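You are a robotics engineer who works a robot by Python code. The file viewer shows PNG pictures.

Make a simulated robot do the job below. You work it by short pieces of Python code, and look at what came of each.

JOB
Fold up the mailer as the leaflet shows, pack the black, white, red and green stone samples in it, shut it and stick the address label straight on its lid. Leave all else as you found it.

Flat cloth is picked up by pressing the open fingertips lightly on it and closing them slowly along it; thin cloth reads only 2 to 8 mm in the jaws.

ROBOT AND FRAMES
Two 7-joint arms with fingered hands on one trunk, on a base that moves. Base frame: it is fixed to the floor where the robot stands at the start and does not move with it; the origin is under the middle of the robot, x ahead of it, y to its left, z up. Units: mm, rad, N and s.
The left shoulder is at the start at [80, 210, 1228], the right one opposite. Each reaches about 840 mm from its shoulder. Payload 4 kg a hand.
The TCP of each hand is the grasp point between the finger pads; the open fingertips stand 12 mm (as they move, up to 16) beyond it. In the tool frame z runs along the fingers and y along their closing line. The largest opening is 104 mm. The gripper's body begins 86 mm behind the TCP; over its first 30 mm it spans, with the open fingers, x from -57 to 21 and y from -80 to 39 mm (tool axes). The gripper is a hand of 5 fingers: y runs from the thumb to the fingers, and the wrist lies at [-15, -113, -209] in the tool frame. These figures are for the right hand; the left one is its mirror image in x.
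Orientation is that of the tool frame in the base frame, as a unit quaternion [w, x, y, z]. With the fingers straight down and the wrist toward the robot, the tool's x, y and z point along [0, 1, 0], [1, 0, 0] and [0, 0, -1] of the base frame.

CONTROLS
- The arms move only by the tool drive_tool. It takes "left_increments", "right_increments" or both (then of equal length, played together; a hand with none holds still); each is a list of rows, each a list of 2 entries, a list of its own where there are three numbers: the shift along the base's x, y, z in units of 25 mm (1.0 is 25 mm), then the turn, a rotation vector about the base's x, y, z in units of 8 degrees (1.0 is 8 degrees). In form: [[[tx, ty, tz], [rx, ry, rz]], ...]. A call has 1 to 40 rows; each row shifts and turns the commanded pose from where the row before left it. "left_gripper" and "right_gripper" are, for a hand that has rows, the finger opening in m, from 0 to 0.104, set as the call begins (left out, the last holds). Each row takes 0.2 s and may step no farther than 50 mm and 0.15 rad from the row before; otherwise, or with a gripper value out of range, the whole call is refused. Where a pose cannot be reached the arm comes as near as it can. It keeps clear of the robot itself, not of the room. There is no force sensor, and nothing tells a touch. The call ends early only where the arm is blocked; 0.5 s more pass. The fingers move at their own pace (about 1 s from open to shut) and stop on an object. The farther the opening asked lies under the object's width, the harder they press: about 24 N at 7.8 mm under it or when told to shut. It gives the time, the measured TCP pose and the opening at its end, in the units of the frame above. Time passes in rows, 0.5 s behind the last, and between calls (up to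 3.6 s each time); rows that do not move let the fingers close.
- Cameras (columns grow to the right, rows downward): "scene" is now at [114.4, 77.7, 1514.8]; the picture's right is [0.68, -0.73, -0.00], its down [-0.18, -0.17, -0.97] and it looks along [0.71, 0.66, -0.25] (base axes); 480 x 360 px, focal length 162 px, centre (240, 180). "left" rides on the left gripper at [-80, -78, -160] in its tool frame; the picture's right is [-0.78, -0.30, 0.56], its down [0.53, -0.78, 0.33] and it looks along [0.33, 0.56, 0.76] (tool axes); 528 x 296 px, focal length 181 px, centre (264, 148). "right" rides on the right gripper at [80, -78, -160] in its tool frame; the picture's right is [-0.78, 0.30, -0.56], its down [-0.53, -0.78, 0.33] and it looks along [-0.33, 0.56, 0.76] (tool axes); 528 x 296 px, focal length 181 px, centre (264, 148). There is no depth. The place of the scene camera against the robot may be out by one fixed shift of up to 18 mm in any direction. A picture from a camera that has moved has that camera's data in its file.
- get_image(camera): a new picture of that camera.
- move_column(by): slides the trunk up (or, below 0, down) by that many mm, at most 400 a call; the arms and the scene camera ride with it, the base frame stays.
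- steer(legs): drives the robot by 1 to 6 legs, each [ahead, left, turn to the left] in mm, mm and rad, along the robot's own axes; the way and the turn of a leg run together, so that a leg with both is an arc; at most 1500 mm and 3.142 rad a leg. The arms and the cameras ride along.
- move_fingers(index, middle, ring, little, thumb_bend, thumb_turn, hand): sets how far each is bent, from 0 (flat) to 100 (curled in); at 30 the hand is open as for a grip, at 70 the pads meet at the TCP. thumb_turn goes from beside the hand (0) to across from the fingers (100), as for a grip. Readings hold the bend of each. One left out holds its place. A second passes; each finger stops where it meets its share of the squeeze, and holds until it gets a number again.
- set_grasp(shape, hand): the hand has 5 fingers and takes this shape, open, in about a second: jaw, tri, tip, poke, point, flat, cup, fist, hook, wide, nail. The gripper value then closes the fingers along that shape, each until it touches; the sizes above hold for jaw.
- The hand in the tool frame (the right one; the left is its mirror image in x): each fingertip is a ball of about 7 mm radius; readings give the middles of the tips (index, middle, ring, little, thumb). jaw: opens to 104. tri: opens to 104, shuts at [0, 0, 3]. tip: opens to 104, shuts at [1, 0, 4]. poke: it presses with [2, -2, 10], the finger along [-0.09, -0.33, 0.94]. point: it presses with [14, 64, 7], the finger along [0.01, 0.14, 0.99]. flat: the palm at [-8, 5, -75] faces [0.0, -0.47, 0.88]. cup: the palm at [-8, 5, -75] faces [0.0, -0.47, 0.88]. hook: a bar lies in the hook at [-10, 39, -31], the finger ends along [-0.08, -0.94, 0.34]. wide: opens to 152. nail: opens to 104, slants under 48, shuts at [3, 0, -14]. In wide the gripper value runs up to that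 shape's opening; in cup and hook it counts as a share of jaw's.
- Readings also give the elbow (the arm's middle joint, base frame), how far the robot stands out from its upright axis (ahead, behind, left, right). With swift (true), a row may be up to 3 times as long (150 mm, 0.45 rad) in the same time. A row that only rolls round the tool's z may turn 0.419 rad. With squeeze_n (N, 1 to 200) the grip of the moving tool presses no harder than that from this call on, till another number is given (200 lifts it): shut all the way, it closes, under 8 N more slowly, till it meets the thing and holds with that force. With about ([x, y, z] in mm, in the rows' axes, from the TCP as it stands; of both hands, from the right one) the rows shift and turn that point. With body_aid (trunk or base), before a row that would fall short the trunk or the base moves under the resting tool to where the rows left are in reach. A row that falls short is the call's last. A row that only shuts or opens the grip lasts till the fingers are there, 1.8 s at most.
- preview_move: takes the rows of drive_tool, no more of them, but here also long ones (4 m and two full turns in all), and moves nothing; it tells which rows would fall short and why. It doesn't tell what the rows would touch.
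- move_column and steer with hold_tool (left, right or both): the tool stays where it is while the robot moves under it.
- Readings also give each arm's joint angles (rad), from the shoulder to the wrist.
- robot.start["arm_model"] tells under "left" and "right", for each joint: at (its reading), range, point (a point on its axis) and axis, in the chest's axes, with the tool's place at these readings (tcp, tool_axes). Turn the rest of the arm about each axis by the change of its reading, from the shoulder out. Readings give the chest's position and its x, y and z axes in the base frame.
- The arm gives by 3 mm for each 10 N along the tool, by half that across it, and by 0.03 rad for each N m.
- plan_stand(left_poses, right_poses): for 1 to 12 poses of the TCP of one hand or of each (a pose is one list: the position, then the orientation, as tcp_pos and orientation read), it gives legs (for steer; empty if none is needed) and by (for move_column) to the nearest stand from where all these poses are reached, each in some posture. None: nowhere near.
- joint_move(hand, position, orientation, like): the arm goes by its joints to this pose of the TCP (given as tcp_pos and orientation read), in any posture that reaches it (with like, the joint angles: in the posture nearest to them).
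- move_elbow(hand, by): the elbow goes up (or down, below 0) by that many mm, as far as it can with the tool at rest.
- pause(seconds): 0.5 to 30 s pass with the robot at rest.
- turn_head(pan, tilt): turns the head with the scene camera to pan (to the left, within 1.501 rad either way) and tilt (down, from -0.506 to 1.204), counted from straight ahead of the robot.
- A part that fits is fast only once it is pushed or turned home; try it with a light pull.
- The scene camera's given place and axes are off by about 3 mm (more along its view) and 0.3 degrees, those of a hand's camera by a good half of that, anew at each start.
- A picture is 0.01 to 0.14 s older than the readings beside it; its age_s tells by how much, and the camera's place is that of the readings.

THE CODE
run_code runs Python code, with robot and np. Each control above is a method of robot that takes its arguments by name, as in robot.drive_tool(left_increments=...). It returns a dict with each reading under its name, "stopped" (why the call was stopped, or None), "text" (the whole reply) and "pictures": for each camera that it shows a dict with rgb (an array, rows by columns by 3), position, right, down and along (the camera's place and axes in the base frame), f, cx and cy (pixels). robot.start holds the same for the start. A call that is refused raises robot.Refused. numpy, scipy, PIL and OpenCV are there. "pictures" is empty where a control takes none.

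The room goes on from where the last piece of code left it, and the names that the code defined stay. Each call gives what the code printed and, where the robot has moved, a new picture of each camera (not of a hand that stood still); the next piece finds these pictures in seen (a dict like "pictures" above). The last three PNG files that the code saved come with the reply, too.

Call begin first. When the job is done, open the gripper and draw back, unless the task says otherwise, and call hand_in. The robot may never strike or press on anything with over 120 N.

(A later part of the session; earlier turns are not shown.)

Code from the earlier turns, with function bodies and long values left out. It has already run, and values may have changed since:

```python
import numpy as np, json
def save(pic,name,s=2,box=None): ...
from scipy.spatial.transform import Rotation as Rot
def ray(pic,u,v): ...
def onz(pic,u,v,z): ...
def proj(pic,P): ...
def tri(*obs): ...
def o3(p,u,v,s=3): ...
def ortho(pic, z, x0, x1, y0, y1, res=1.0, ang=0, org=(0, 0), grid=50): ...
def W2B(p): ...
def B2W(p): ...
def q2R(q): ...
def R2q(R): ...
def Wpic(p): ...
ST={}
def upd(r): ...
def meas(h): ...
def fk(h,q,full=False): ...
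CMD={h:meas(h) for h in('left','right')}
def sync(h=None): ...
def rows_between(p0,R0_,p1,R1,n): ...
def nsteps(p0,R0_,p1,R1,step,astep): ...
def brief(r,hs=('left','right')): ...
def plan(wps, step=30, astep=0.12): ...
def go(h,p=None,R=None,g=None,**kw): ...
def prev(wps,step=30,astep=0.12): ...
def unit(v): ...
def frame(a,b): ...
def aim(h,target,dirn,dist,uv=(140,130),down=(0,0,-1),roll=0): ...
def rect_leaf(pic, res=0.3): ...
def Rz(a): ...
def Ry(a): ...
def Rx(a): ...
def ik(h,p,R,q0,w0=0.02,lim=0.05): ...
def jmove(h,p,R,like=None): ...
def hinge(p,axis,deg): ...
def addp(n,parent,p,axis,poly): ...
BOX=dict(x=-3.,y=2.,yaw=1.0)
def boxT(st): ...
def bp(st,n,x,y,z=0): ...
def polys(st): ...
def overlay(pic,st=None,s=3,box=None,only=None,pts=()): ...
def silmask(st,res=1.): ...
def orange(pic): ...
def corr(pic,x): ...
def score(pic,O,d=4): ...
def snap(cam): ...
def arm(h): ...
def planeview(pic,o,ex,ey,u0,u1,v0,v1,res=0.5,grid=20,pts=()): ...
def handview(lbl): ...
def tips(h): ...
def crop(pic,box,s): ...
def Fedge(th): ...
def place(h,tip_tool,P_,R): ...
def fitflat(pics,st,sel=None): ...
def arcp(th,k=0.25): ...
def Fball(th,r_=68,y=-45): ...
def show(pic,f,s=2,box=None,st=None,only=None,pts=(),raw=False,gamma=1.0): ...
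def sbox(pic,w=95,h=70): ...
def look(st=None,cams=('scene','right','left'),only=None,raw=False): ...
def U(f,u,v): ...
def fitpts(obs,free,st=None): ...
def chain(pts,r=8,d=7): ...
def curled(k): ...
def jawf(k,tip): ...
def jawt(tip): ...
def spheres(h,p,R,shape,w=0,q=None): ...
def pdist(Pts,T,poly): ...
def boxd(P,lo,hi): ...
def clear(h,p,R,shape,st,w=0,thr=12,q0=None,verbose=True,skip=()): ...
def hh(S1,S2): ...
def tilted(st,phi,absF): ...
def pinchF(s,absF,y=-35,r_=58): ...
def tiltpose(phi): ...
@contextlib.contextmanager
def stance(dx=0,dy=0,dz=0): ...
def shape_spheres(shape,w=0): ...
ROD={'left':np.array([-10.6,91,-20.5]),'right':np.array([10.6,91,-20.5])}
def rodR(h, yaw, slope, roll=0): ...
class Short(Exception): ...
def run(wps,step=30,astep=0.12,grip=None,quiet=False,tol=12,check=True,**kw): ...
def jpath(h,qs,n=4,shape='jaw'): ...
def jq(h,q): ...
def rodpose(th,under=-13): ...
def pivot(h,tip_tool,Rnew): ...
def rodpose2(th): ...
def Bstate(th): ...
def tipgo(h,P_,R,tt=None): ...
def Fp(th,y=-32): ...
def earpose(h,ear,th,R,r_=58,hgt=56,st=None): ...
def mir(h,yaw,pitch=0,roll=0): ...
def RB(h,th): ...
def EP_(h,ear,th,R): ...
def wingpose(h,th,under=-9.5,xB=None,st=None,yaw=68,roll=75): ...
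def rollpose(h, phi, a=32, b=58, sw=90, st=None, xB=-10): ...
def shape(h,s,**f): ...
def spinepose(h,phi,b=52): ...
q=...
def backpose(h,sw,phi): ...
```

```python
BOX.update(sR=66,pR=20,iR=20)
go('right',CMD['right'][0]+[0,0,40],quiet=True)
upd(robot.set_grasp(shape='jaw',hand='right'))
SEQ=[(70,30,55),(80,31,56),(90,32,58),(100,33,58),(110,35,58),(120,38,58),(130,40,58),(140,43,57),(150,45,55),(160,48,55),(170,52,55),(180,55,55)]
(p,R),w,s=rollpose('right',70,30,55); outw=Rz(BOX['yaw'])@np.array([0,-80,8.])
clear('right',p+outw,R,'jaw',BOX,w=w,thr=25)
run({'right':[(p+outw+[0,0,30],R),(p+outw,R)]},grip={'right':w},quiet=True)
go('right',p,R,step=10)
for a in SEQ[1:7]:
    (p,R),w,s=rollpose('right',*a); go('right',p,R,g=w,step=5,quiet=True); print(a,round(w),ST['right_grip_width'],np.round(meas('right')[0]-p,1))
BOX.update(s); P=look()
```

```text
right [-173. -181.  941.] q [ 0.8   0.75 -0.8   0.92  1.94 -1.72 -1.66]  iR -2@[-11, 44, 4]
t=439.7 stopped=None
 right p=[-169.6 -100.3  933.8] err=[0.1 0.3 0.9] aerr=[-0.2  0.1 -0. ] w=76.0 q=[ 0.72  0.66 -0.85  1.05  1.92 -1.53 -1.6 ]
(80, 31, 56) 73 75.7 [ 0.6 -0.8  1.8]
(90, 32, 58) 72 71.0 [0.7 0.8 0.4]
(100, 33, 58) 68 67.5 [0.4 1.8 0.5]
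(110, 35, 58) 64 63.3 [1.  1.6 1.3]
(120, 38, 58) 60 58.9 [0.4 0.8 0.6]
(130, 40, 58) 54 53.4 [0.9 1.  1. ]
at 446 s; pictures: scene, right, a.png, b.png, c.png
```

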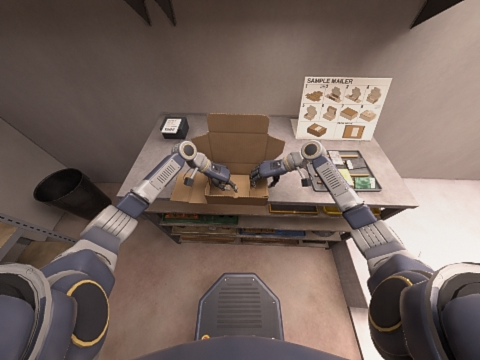

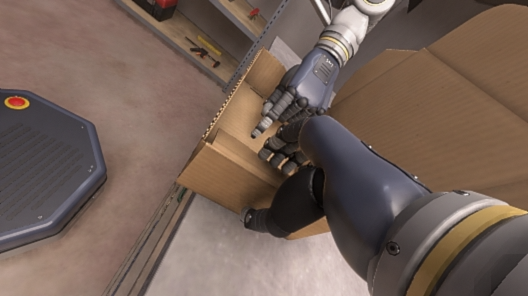

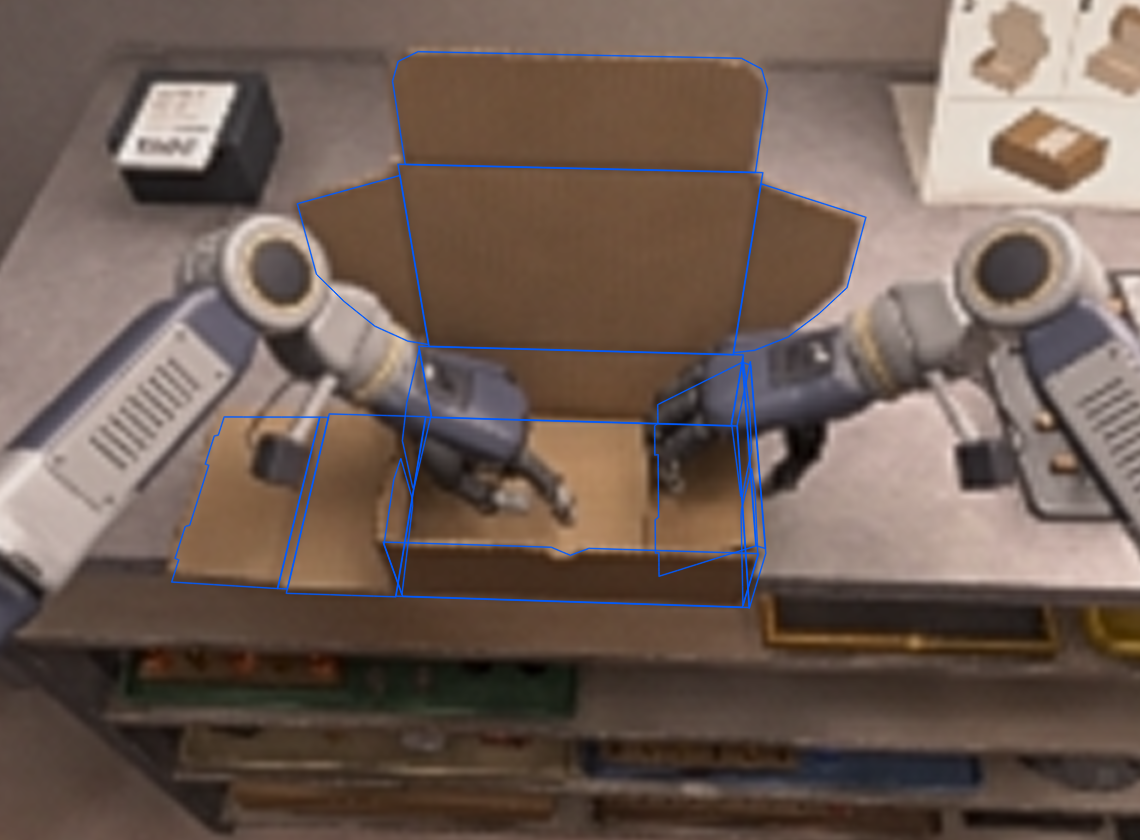

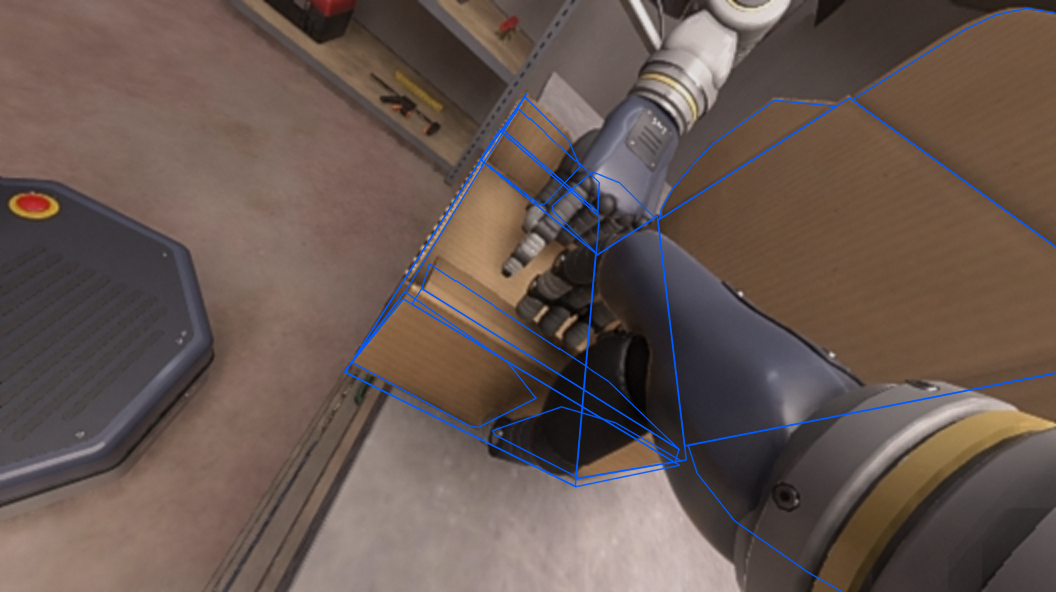

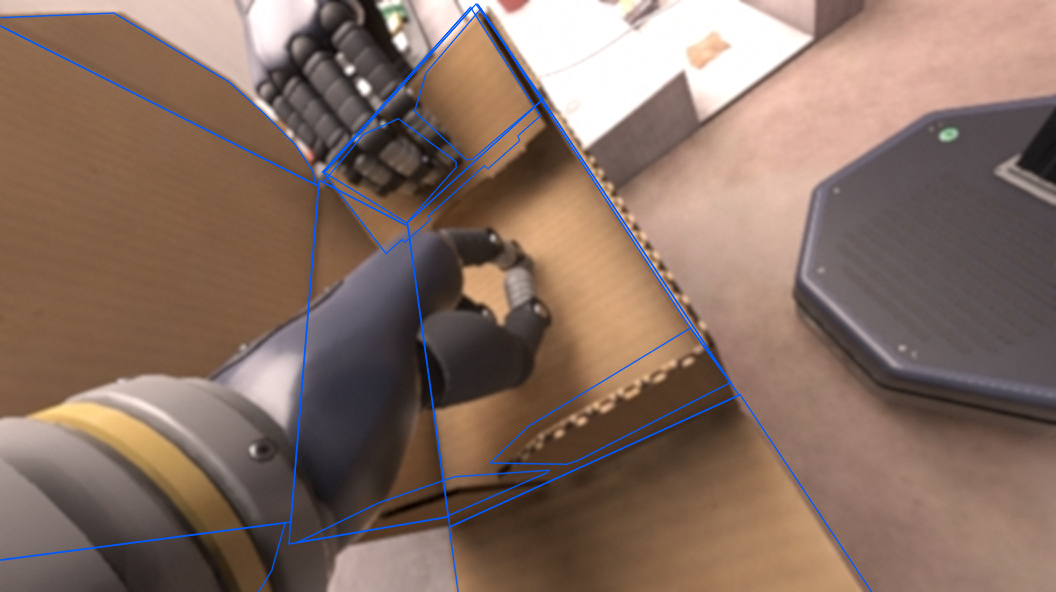

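```python
for a in SEQ[7:]:
    (p,R),w,s=rollpose('right',*a); p=p+[0,1.5,0]; go('right',p,R,g=w,step=5,quiet=True); print(a,round(w),ST['right_grip_width'],np.round(meas('right')[0]-p,1),ST['right_fingertips'][0],ST['right_fingertips'][4])
BOX.update(s); P=look(cams=('right','left'),raw=True); show(P['left'],'c',5,(150,0,330,150),raw=True,gamma=0.7)
```

```text
(140, 43, 57) 47 46.8 [-0.   1.8 -0.7] [5.7, 31.4, 4.0] [-0.2, -31.0, 2.8]
(150, 45, 55) 38 37.7 [ 1.1  1.8 -0.4] [6.3, 25.7, 3.8] [0.6, -22.0, 1.3]
(160, 48, 55) 30 29.3 [0.4 0.6 0.5] [6.1, 20.9, 2.9] [-0.2, -15.8, 1.8]
(170, 52, 55) 21 24.6 [0.4 2.7 4.6] [5.9, 21.2, 4.3] [-0.5, -13.8, 2.0]
(180, 55, 55) 12 24.6 [0.3 6.8 7.4] [5.8, 21.4, 3.7] [0.1, -12.9, 0.9]
at 450 s; pictures: scene, right, left, a.png, b.png, c.png
```

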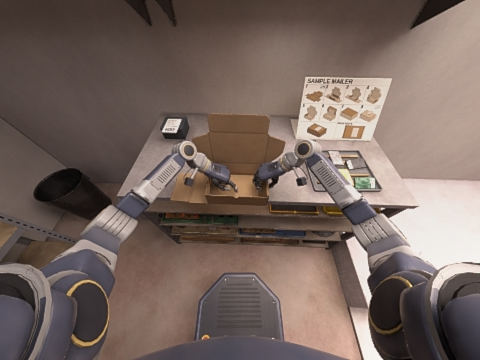

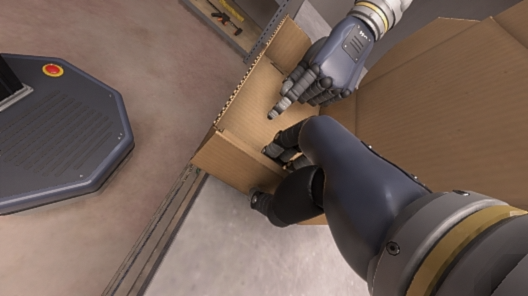

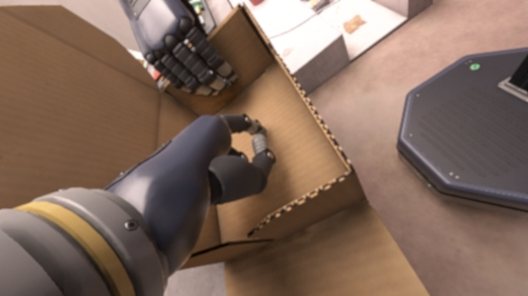

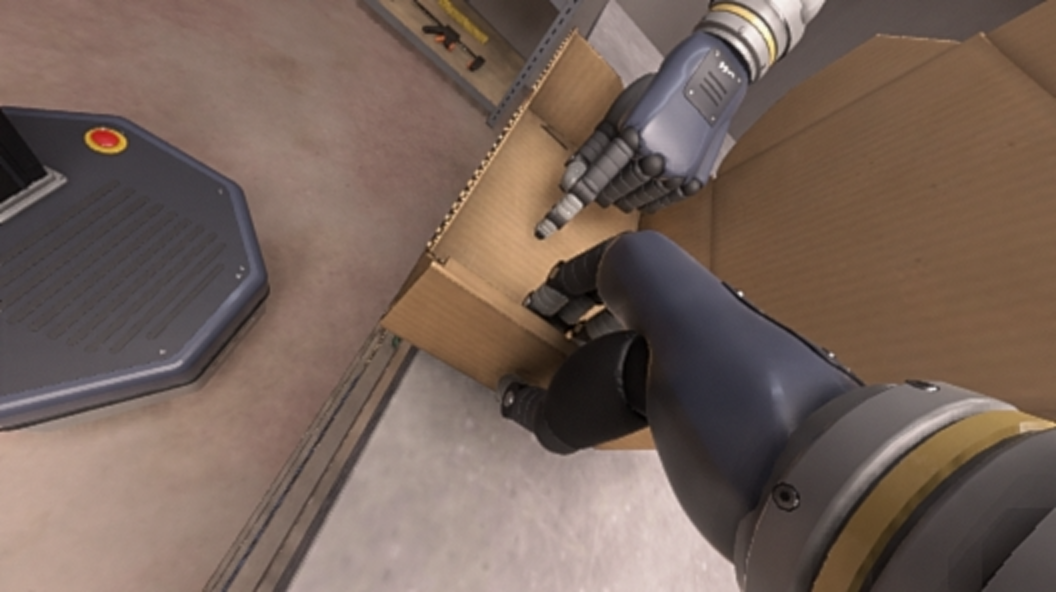

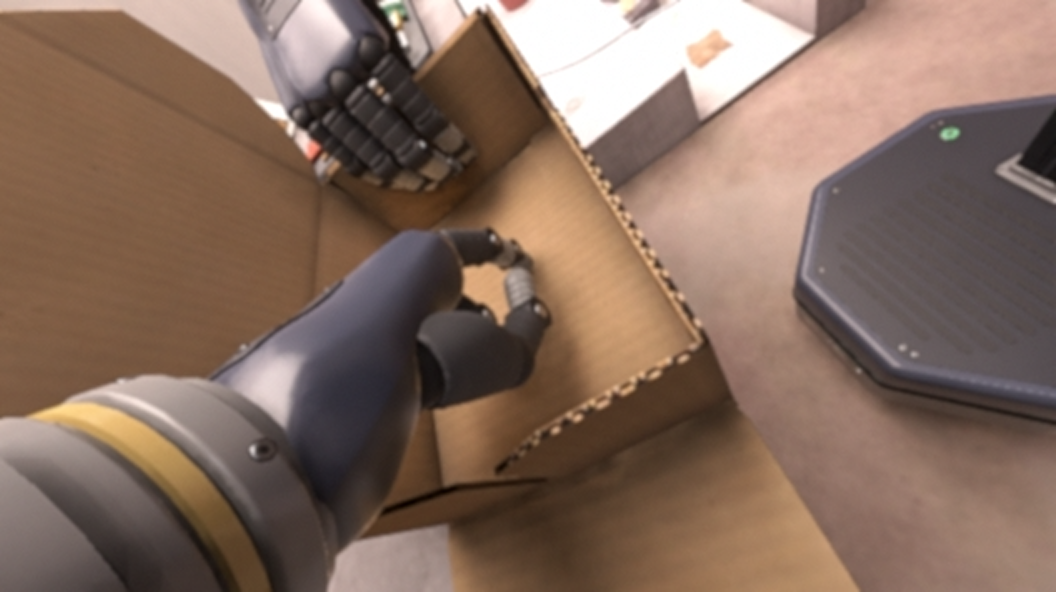

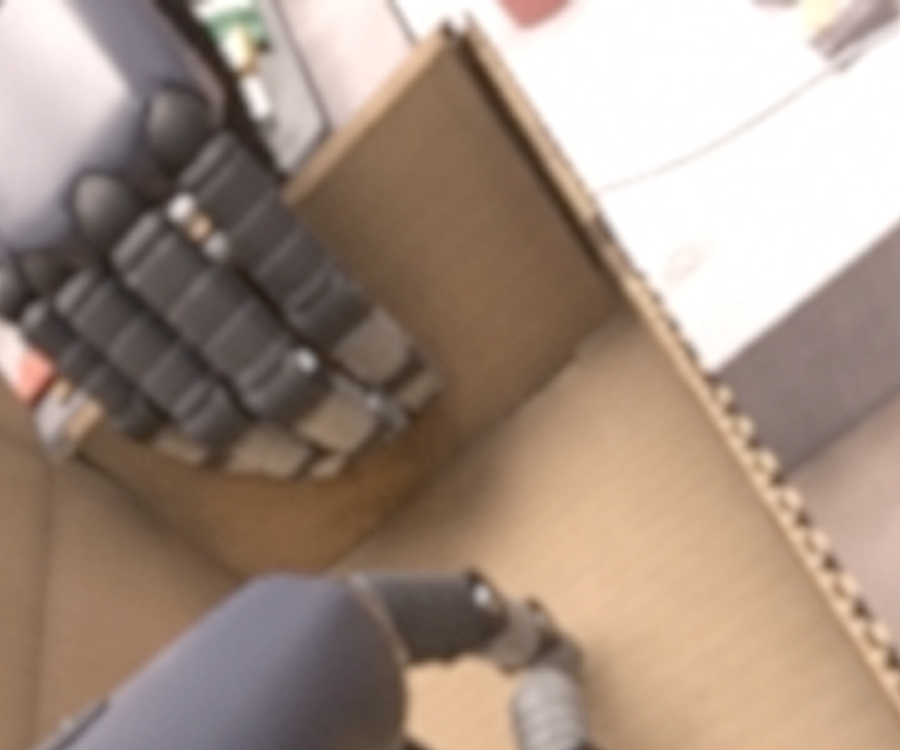

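```python
m=meas('right')[0]
go('right',m+[0,-2,2],g=12,step=3); print(ST['right_fingertips'])
go('right',g=0); print(ST['right_fingertips'])
pk=snap('left'); show(pk,'c',5,(150,0,330,150),raw=True,gamma=0.7)
```

```text
t=451.5 stopped=None
 right p=[-169.7 -105.7  885.3] err=[ 0.4  4.1 -1.3] aerr=[0.4 0.1 0.1] w=22.9 q=[ 0.66  0.87 -1.15  1.32  1.36 -1.4  -1.1 ]
[[6.1, 19.9, 3.6], [-11.1, 20.1, 4.2], [-27.6, 18.8, 0.4], [-43.0, 17.2, -11.8], [0.7, -13.8, 1.8]]
t=452.0 stopped=None
 right p=[-169.8 -105.5  885.3] err=[ 0.3  4.2 -1.3] aerr=[0.3 0.2 0.1] w=22.5 q=[ 0.66  0.87 -1.15  1.32  1.36 -1.4  -1.09]
[[6.1, 19.9, 3.6], [-11.1, 20.1, 4.2], [-27.6, 18.8, 0.4], [-43.0, 17.2, -11.8], [0.7, -13.8, 1.8]]
at 452 s; pictures: scene, c.png
```

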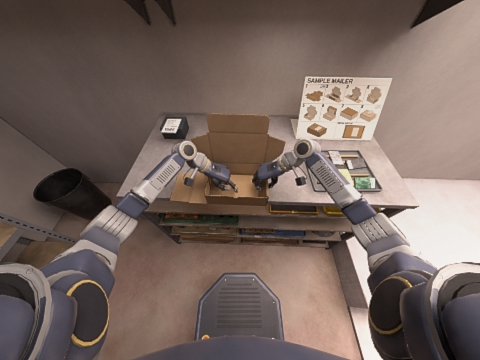

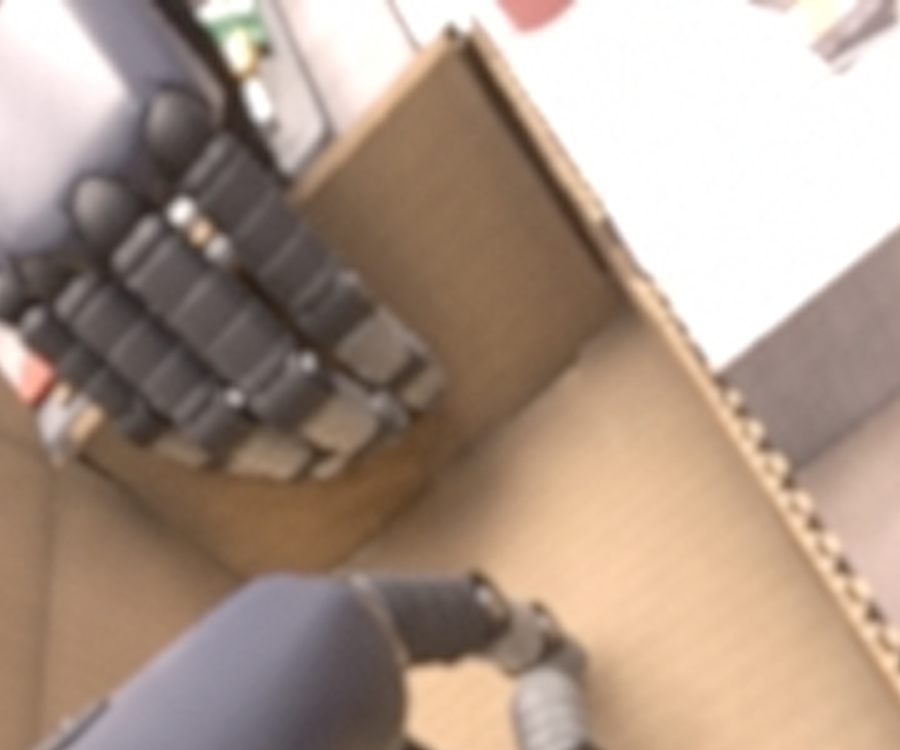

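```python
BOX.update(pR=82,iR=82)
pr_=snap('right'); show(pr_,'a',7,(160,0,330,220),gamma=0.7); show(pr_,'b',7,(160,0,330,220),raw=True,gamma=0.7)
pl_=snap('left'); show(pl_,'c',4,(140,0,400,296),gamma=0.7)
```

```text
at 452 s; pictures: a.png, b.png, c.png
```

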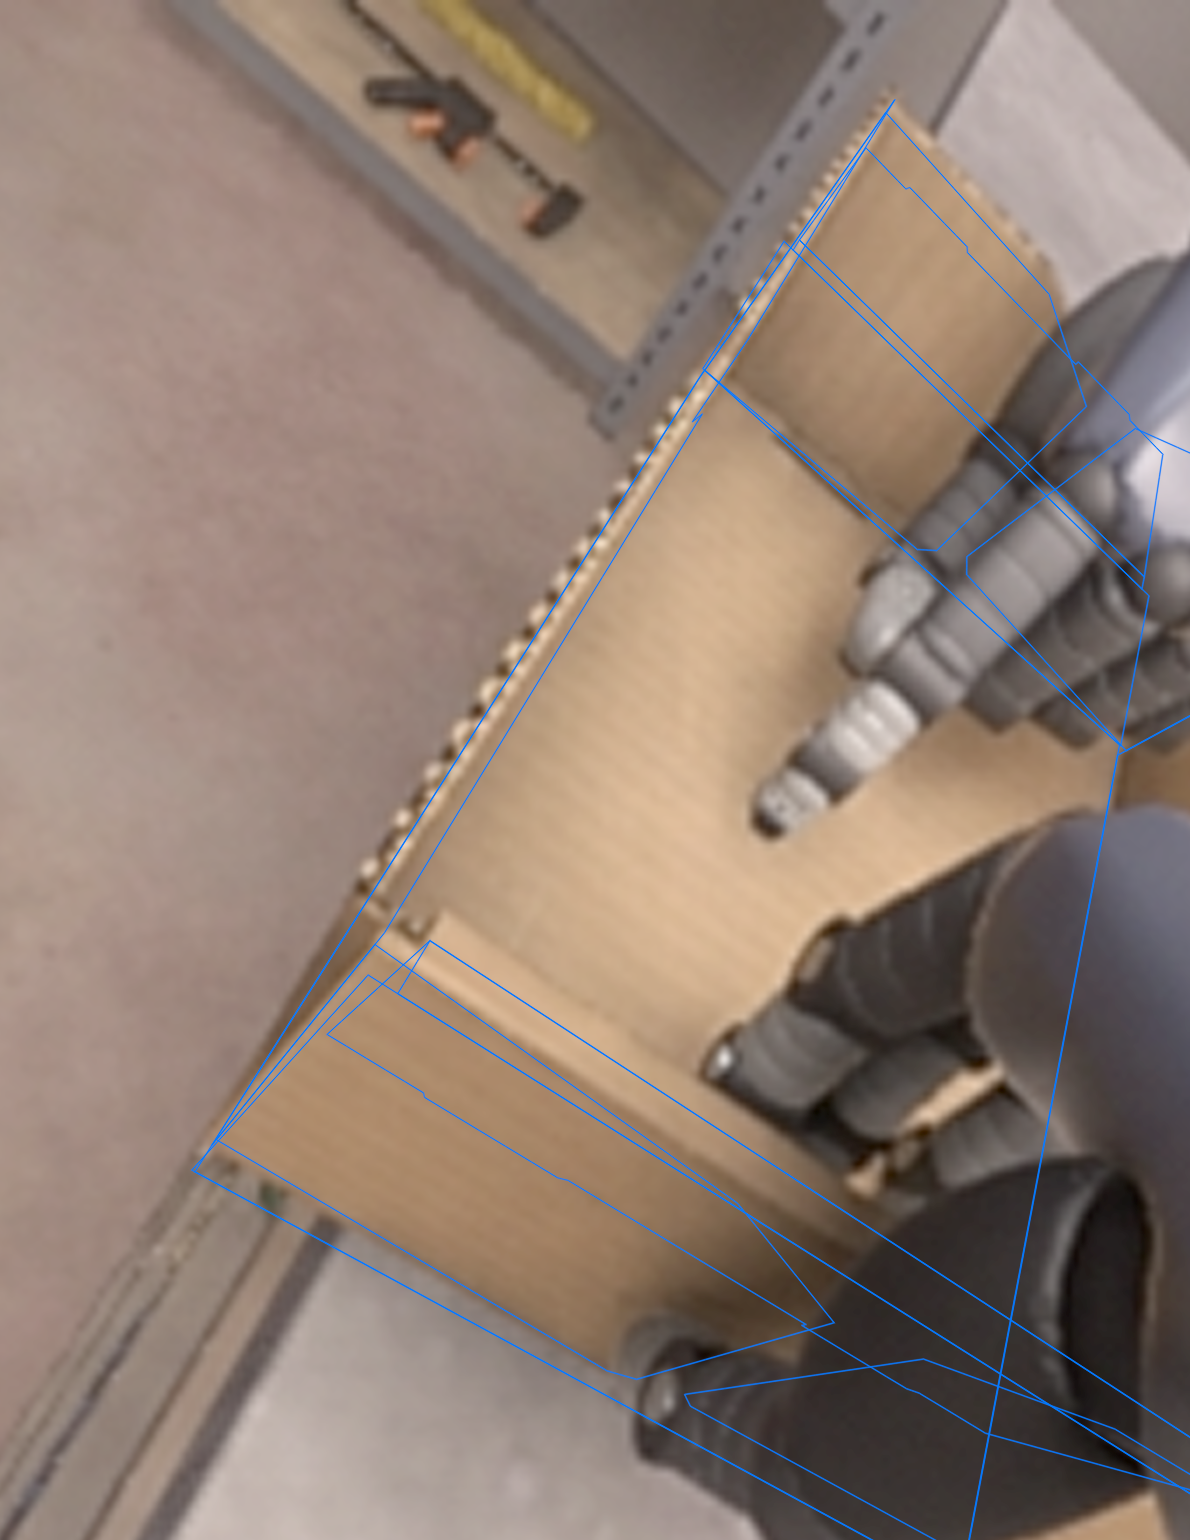

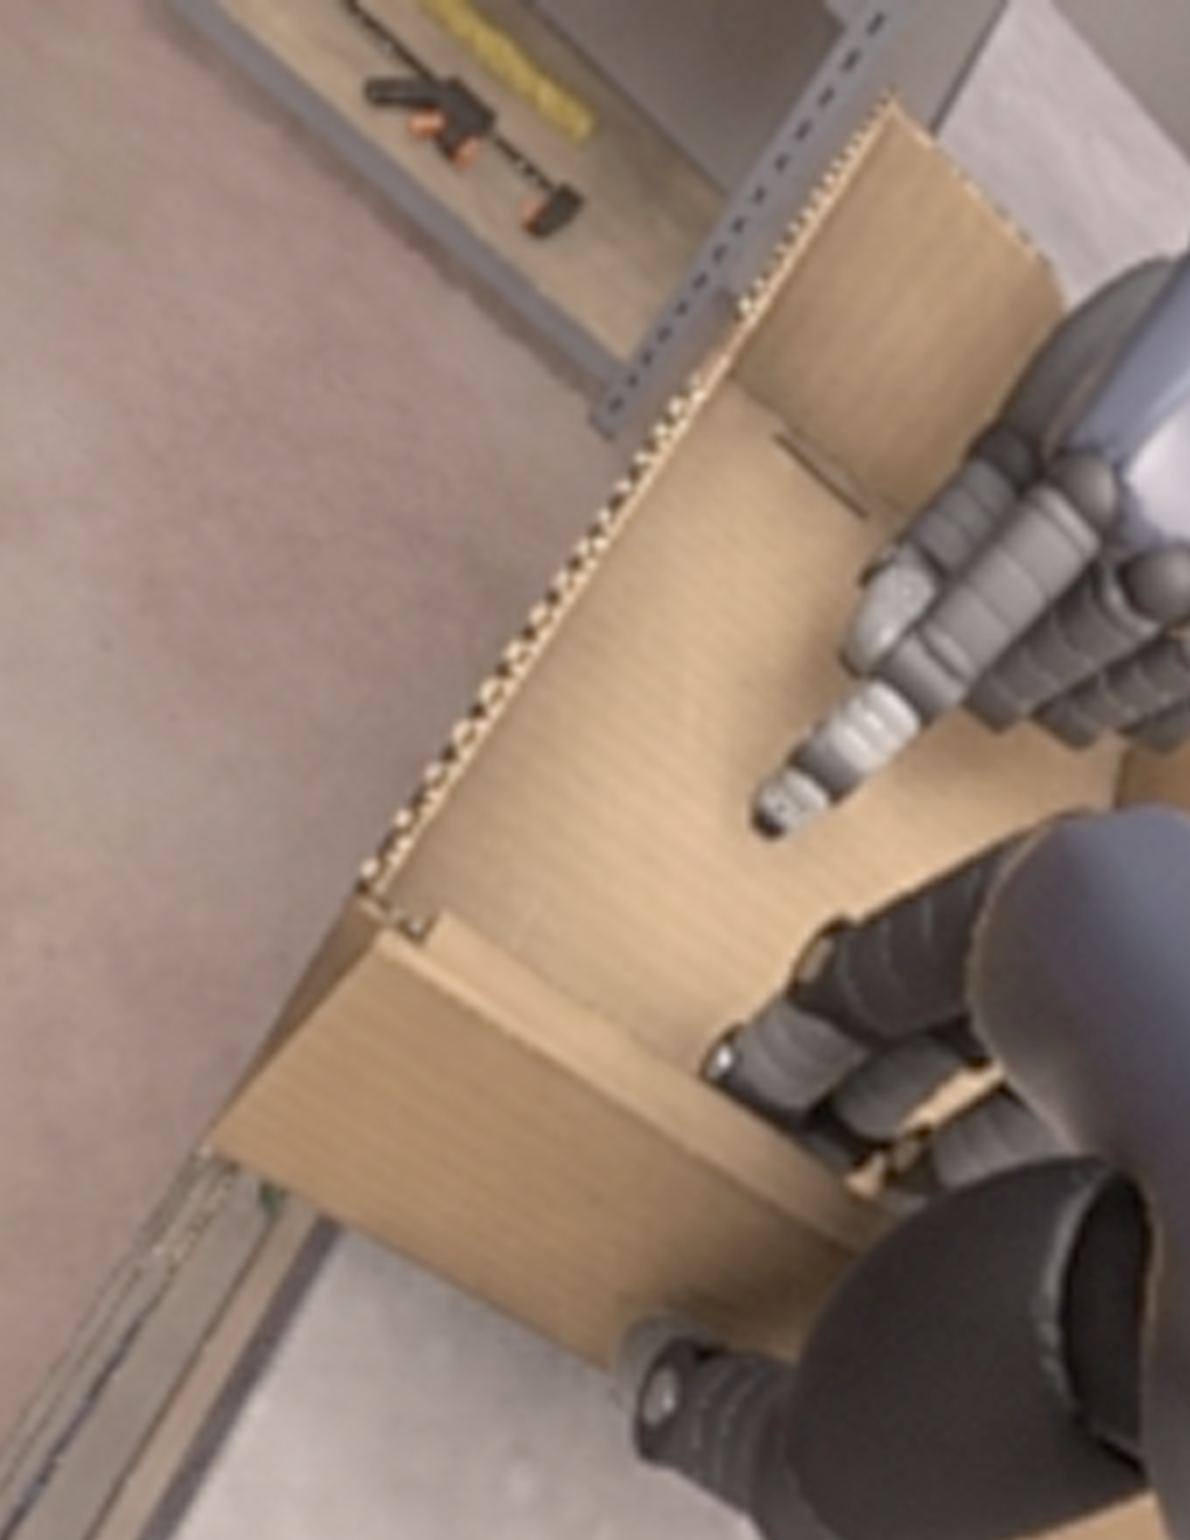

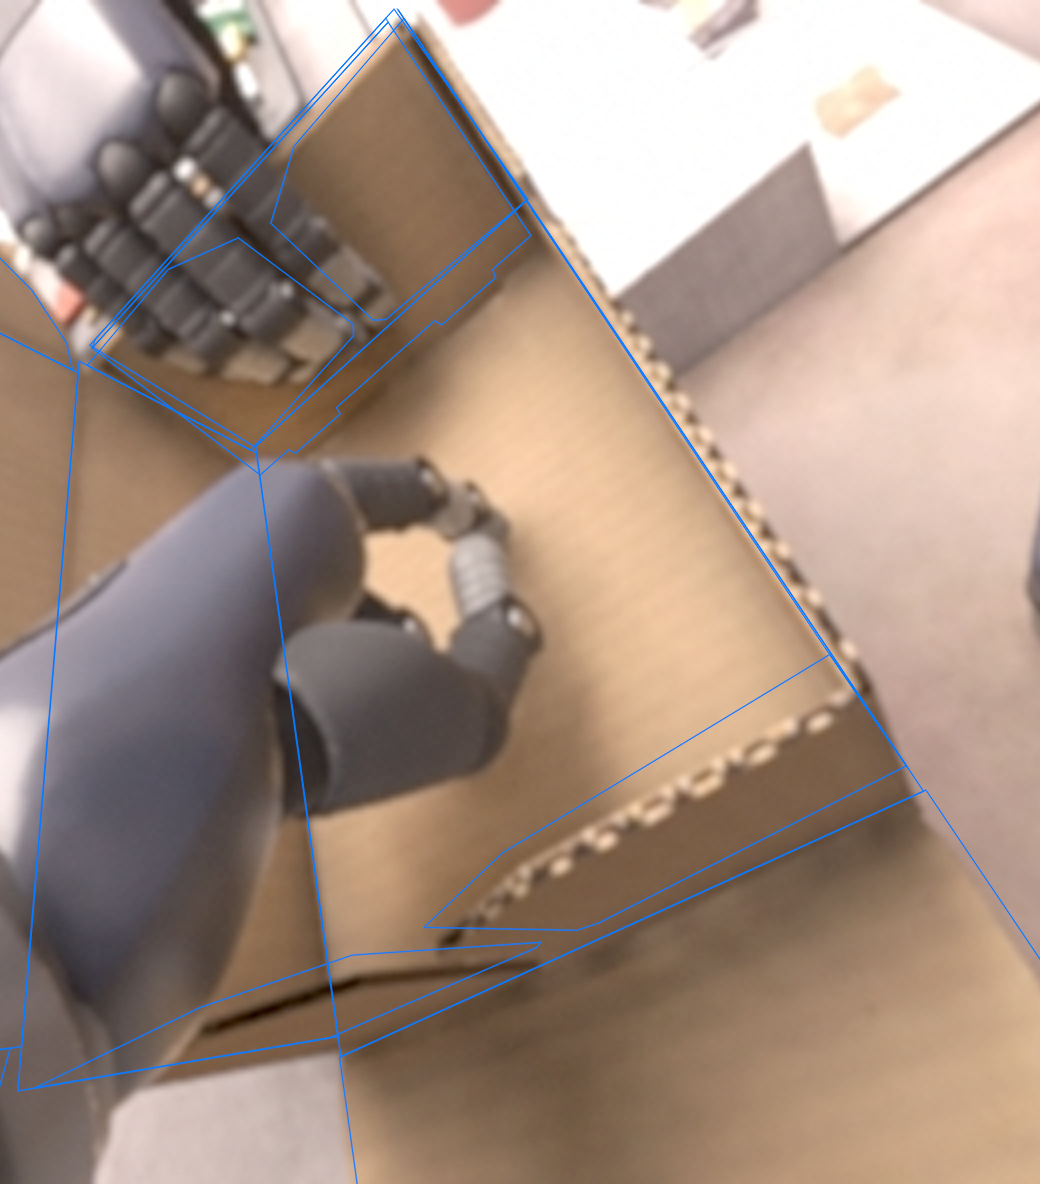

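```python
BOX.update(y=8.0)
go('right',[-170,-104,885.5],g=40,quiet=True)
go('right',[-170,-104,872],step=4)
go('right',g=0,squeeze_n=35); upd(robot.pause(seconds=1)); print(ST['right_grip_width'],ST['right_fingertips'],meas('right')[0])
pk=snap('left'); show(pk,'c',5,(150,0,330,150),raw=True,gamma=0.7)
```

```text
t=454.4 stopped=None
 right p=[-169.3 -103.4  872.6] err=[0.7 0.6 0.6] aerr=[-0.1  0.1  0.1] w=39.9 q=[ 0.64  0.86 -1.16  1.29  1.34 -1.38 -1.12]
t=455.9 stopped=None
 right p=[-168.7 -107.2  869.6] err=[ 1.3 -3.2 -2.4] aerr=[-0.2  0.3  0.1] w=25.3 q=[ 0.64  0.85 -1.16  1.29  1.34 -1.38 -1.12]
23.5 [[6.0, 20.2, 2.9], [-11.1, 20.2, 2.3], [-26.8, 19.3, 0.1], [-42.1, 20.3, -12.1], [-0.5, -13.4, 1.6]] [-168.967 -107.945  869.4  ]
at 457 s; pictures: scene, right, c.png
```

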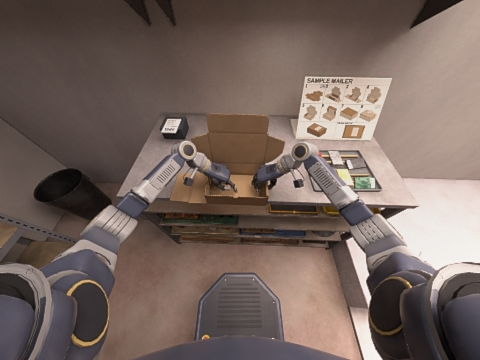

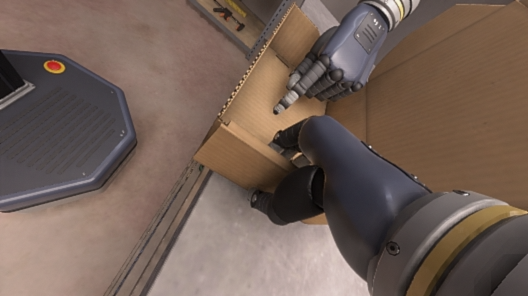

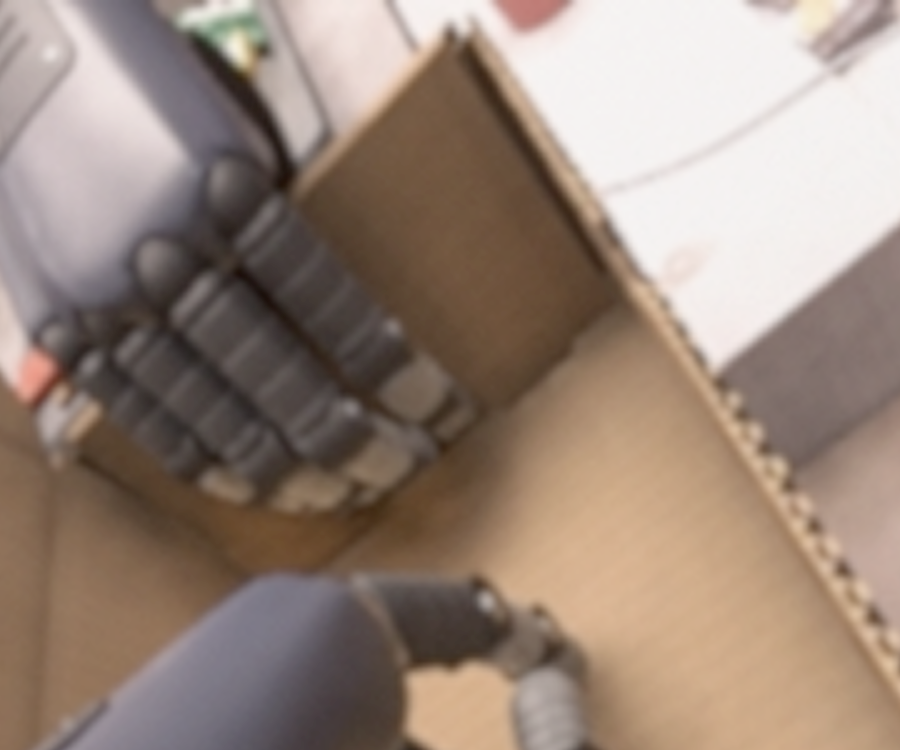

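```python
sync('right'); p0,R0_=CMD['right']; tt=np.array(ST['right_fingertips'][4]); T0=p0+R0_@tt
ax=Rz(BOX['yaw'])@np.array([1.,0,0])
for a in(3,6,9,12):
    R=Rot.from_rotvec(ax*np.radians(a)).as_matrix()@R0_
    go('right',place('right',tt,T0+[0,-0.3*a,0],R),R,astep=0.02,quiet=True); print(a,ST['right_grip_width'],np.round(meas('right')[0]-CMD['right'][0],1),np.round(tips('right')[[0,4]],1).tolist())
    if ST['right_grip_width']<10: break
pk=snap('left'); show(pk,'c',5,(150,0,330,150),raw=True,gamma=0.7)
```

```text
3 23.4 [-0.1  1.2 -1.2] [[-173.7, -88.6, 866.9], [-170.0, -118.0, 867.4]]
6 21.0 [-2.1  2.8 -1.7] [[-175.7, -89.9, 867.9], [-171.6, -116.8, 867.0]]
9 17.8 [ 0.5  2.3 -1.2] [[-174.0, -93.3, 870.4], [-169.1, -116.4, 867.7]]
12 14.1 [-0.4  2.5 -2.1] [[-174.7, -98.4, 870.5], [-169.8, -115.9, 867.0]]
at 463 s; pictures: scene, right, c.png
```

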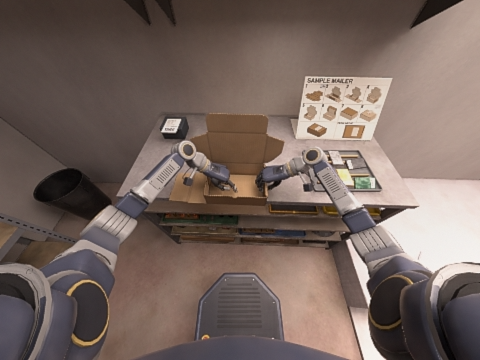

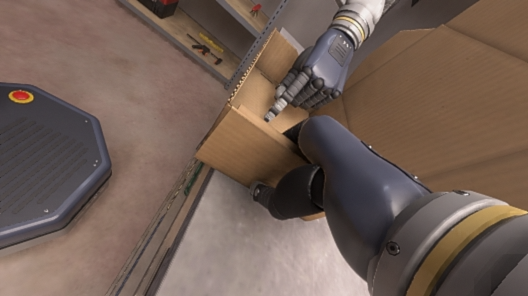

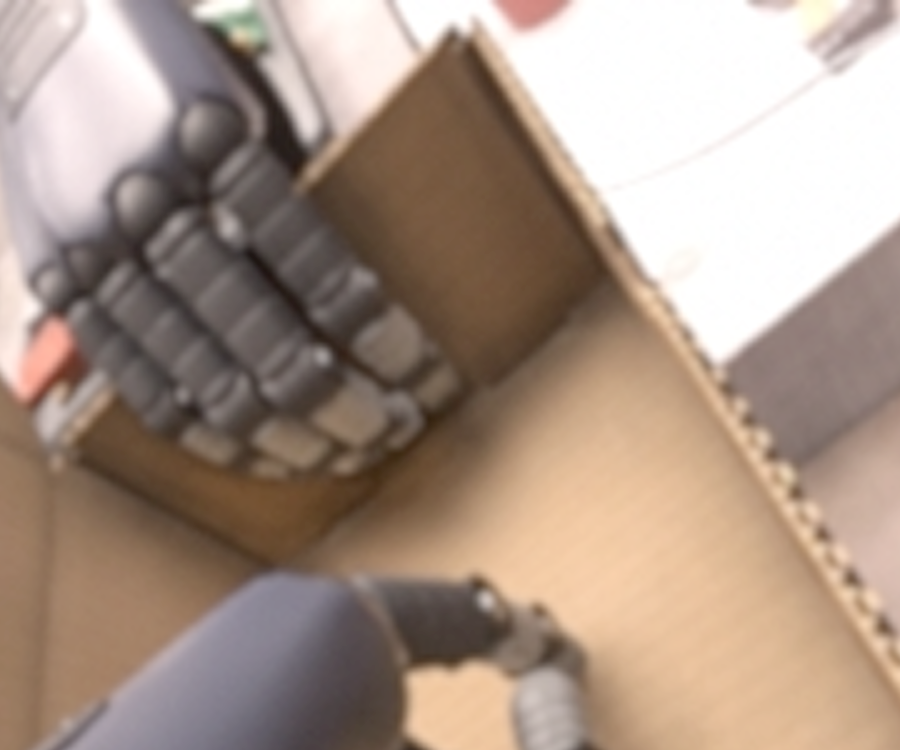

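```python
upd(robot.pause(seconds=1)); print(ST['right_grip_width'])
for a in(14,16,18):
    R=Rot.from_rotvec(ax*np.radians(a)).as_matrix()@R0_
    go('right',place('right',tt,T0+[0,-3-0.4*(a-12),0],R),R,astep=0.02,quiet=True); upd(robot.pause(seconds=0.5)); print(a,ST['right_grip_width'],np.round(meas('right')[0]-CMD['right'][0],1),np.round(tips('right')[[0,1,4]],1).tolist())
    if ST['right_grip_width']<7: break
pk=snap('left'); show(pk,'c',5,(150,0,330,150),raw=True,gamma=0.7)
```

```text
11.7
14 11.7 [-0.2  3.2 -2.1] [[-174.8, -98.1, 871.1], [-158.9, -97.4, 870.9], [-170.0, -115.8, 867.9]]
16 12.4 [-1.3  3.1 -2. ] [[-175.3, -98.6, 872.1], [-160.2, -98.0, 872.8], [-172.8, -116.7, 867.3]]
18 11.2 [-0.9  4.1 -1.9] [[-175.6, -98.7, 873.0], [-160.4, -98.8, 873.9], [-171.2, -117.1, 867.5]]
at 468 s; pictures: scene, right, left, c.png
```

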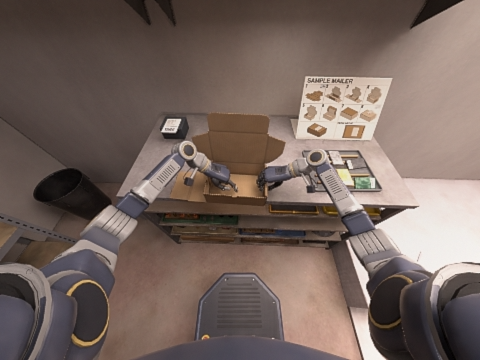

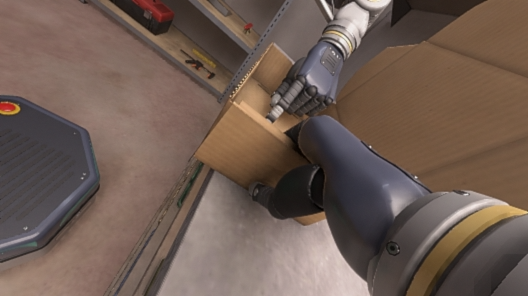

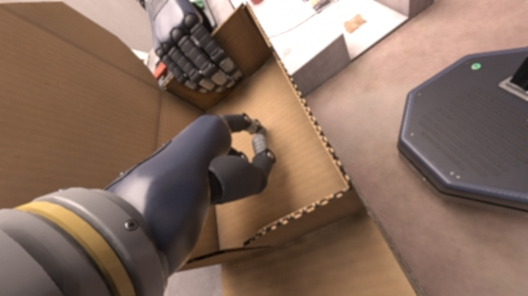

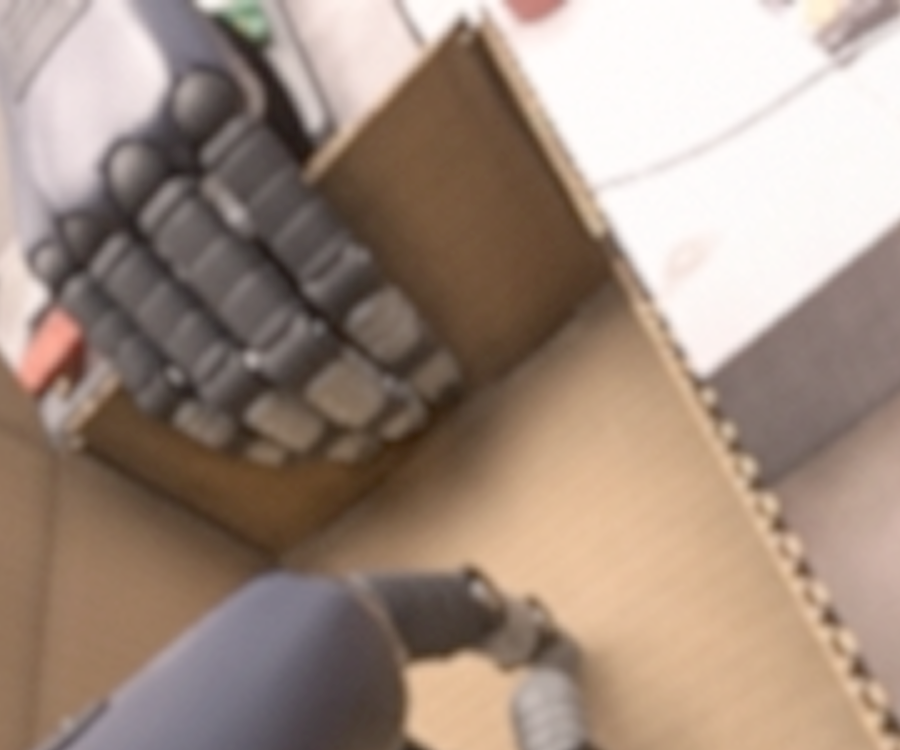

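```python
import inspect
print(SEQ); print(BOX); print(meas('left'),meas('right'))
```

```text
[(70, 30, 55), (80, 31, 56), (90, 32, 58), (100, 33, 58), (110, 35, 58), (120, 38, 58), (130, 40, 58), (140, 43, 57), (150, 45, 55), (160, 48, 55), (170, 52, 55), (180, 55, 55)]
{'x': -155.3, 'y': 8.0, 'yaw': -2.4, 'F': 89, 'B': 85.5, 'lid': 0, 'dL': 0, 'eFL': 88, 'eBL': 88, 'eFR': 88, 'eBR': 88, 'sR': 90, 'pR': 82, 'iR': 82}
(array([-153.473,   74.533,  857.   ]), array([[ 0.999, -0.034,  0.001],
       [-0.034, -0.999, -0.022],
       [ 0.001,  0.022, -1.   ]])) (array([-169.942, -110.373,  871.6  ]), array([[-1.   ,  0.027,  0.005],
       [ 0.028,  0.96 ,  0.278],
       [ 0.003,  0.278, -0.961]]))
at 468 s; pictures: none, as the robot has not moved
```

```python
P=look(BOX,raw=True); print(tips('right'))
```

```text
[[-175.619  -98.732  872.954]
 [-160.412  -98.799  873.85 ]
 [-142.424  -99.661  875.781]
 [-126.419 -100.856  888.429]
 [-171.239 -117.059  867.476]]
at 468 s; pictures: a.png, b.png, c.png
```

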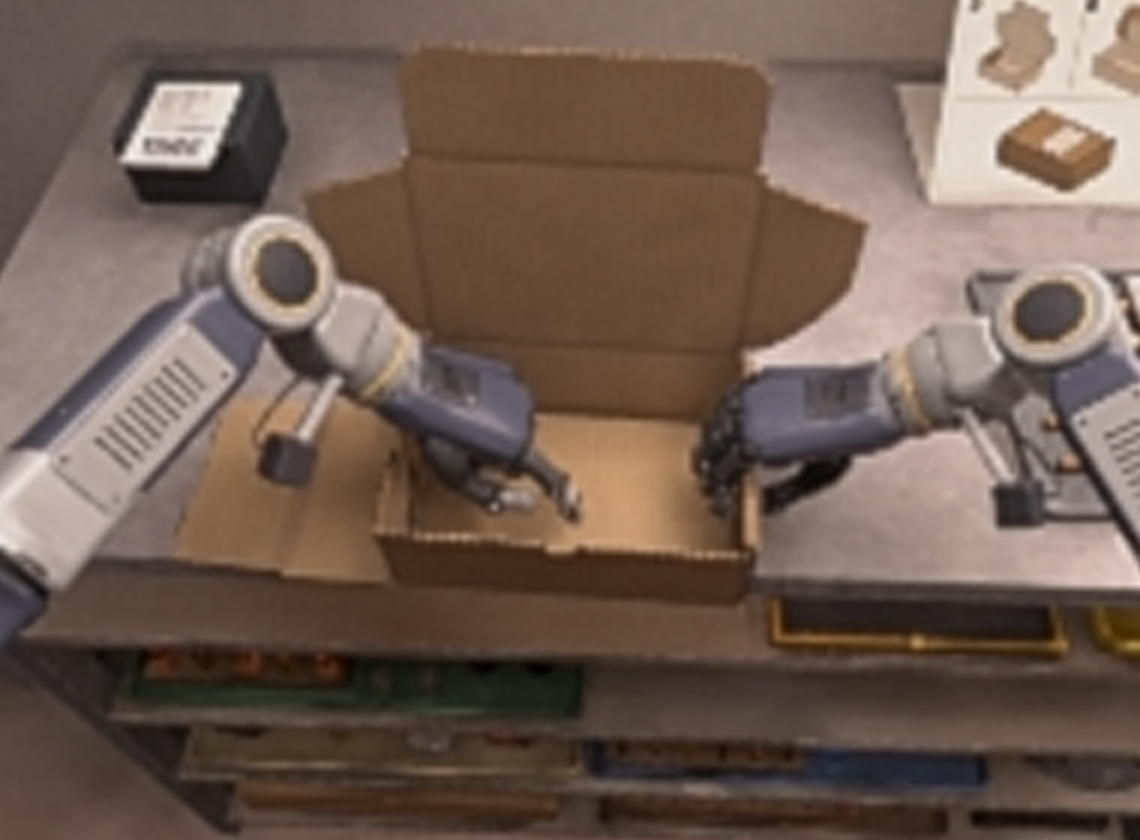

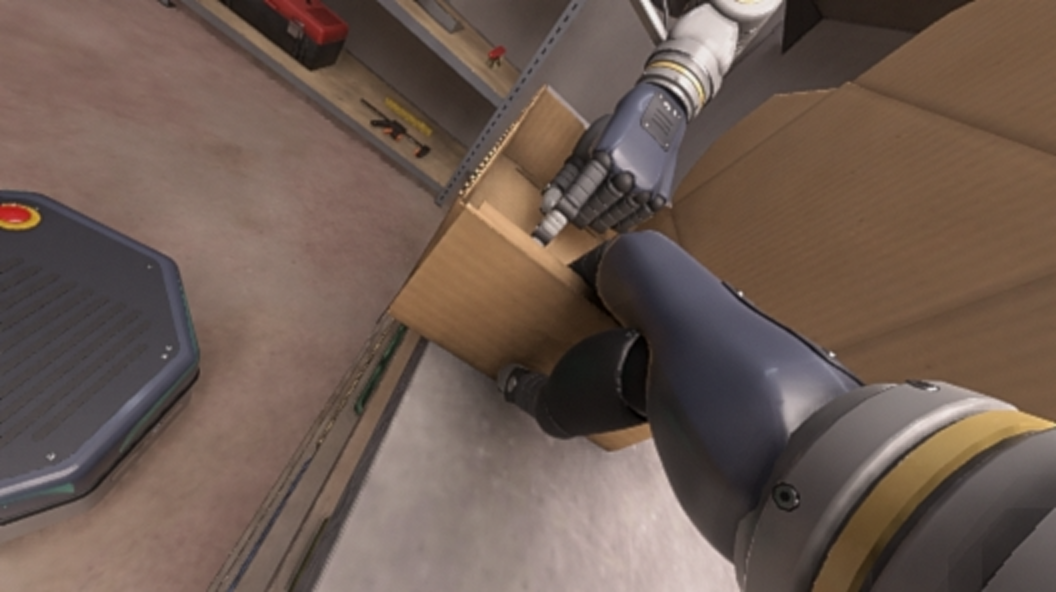

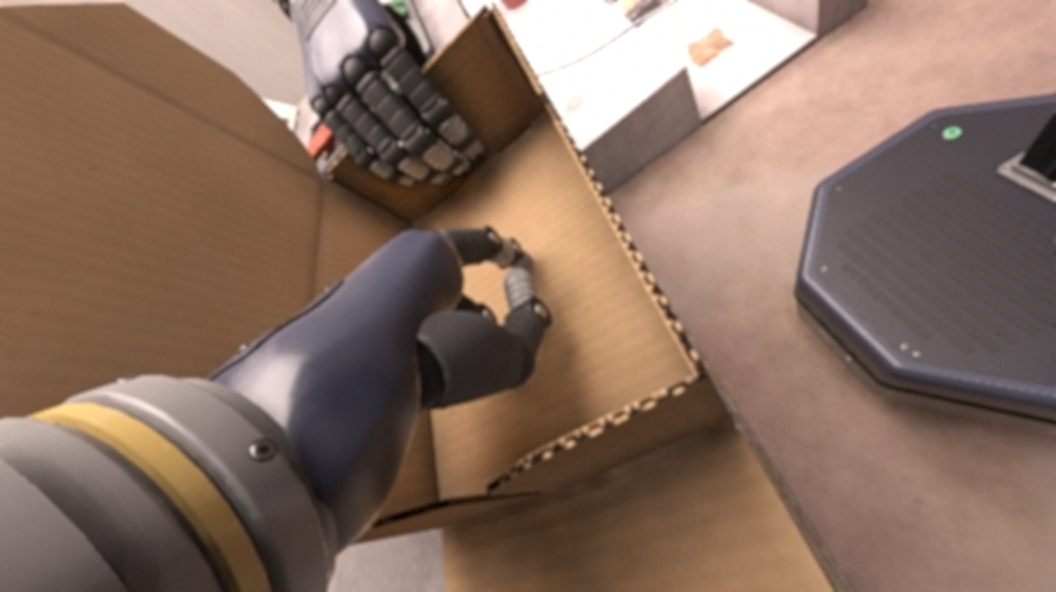

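```python
show(P['left'],'a',8,(150,10,290,130),raw=True,gamma=0.7)
print(CMD['right'][0])
tt=np.array([0,-8,3.])
p,R=pivot('right',tt,Rx(-8)@CMD['right'][1])
go('right',p,R,step=4,astep=0.04)
print(tips('right'))
show(snap('left'),'b',8,(150,10,290,130),raw=True,gamma=0.7)
```

```text
[-169.015 -114.48   873.466]
t=469.1 stopped=None
 right p=[-168.2 -110.   872.2] err=[ 0.8  3.8 -0.3] aerr=[-0.1 -0.2 -0. ] w=9.9 q=[ 0.71  0.79 -1.1   1.25  1.46 -1.38 -1.27]
[[-174.637  -96.255  871.522]
 [-157.776  -97.589  871.294]
 [-140.5    -98.113  874.556]
 [-125.522  -99.845  887.222]
 [-168.226 -116.41   868.578]]
at 469 s; pictures: scene, right, a.png, b.png
```

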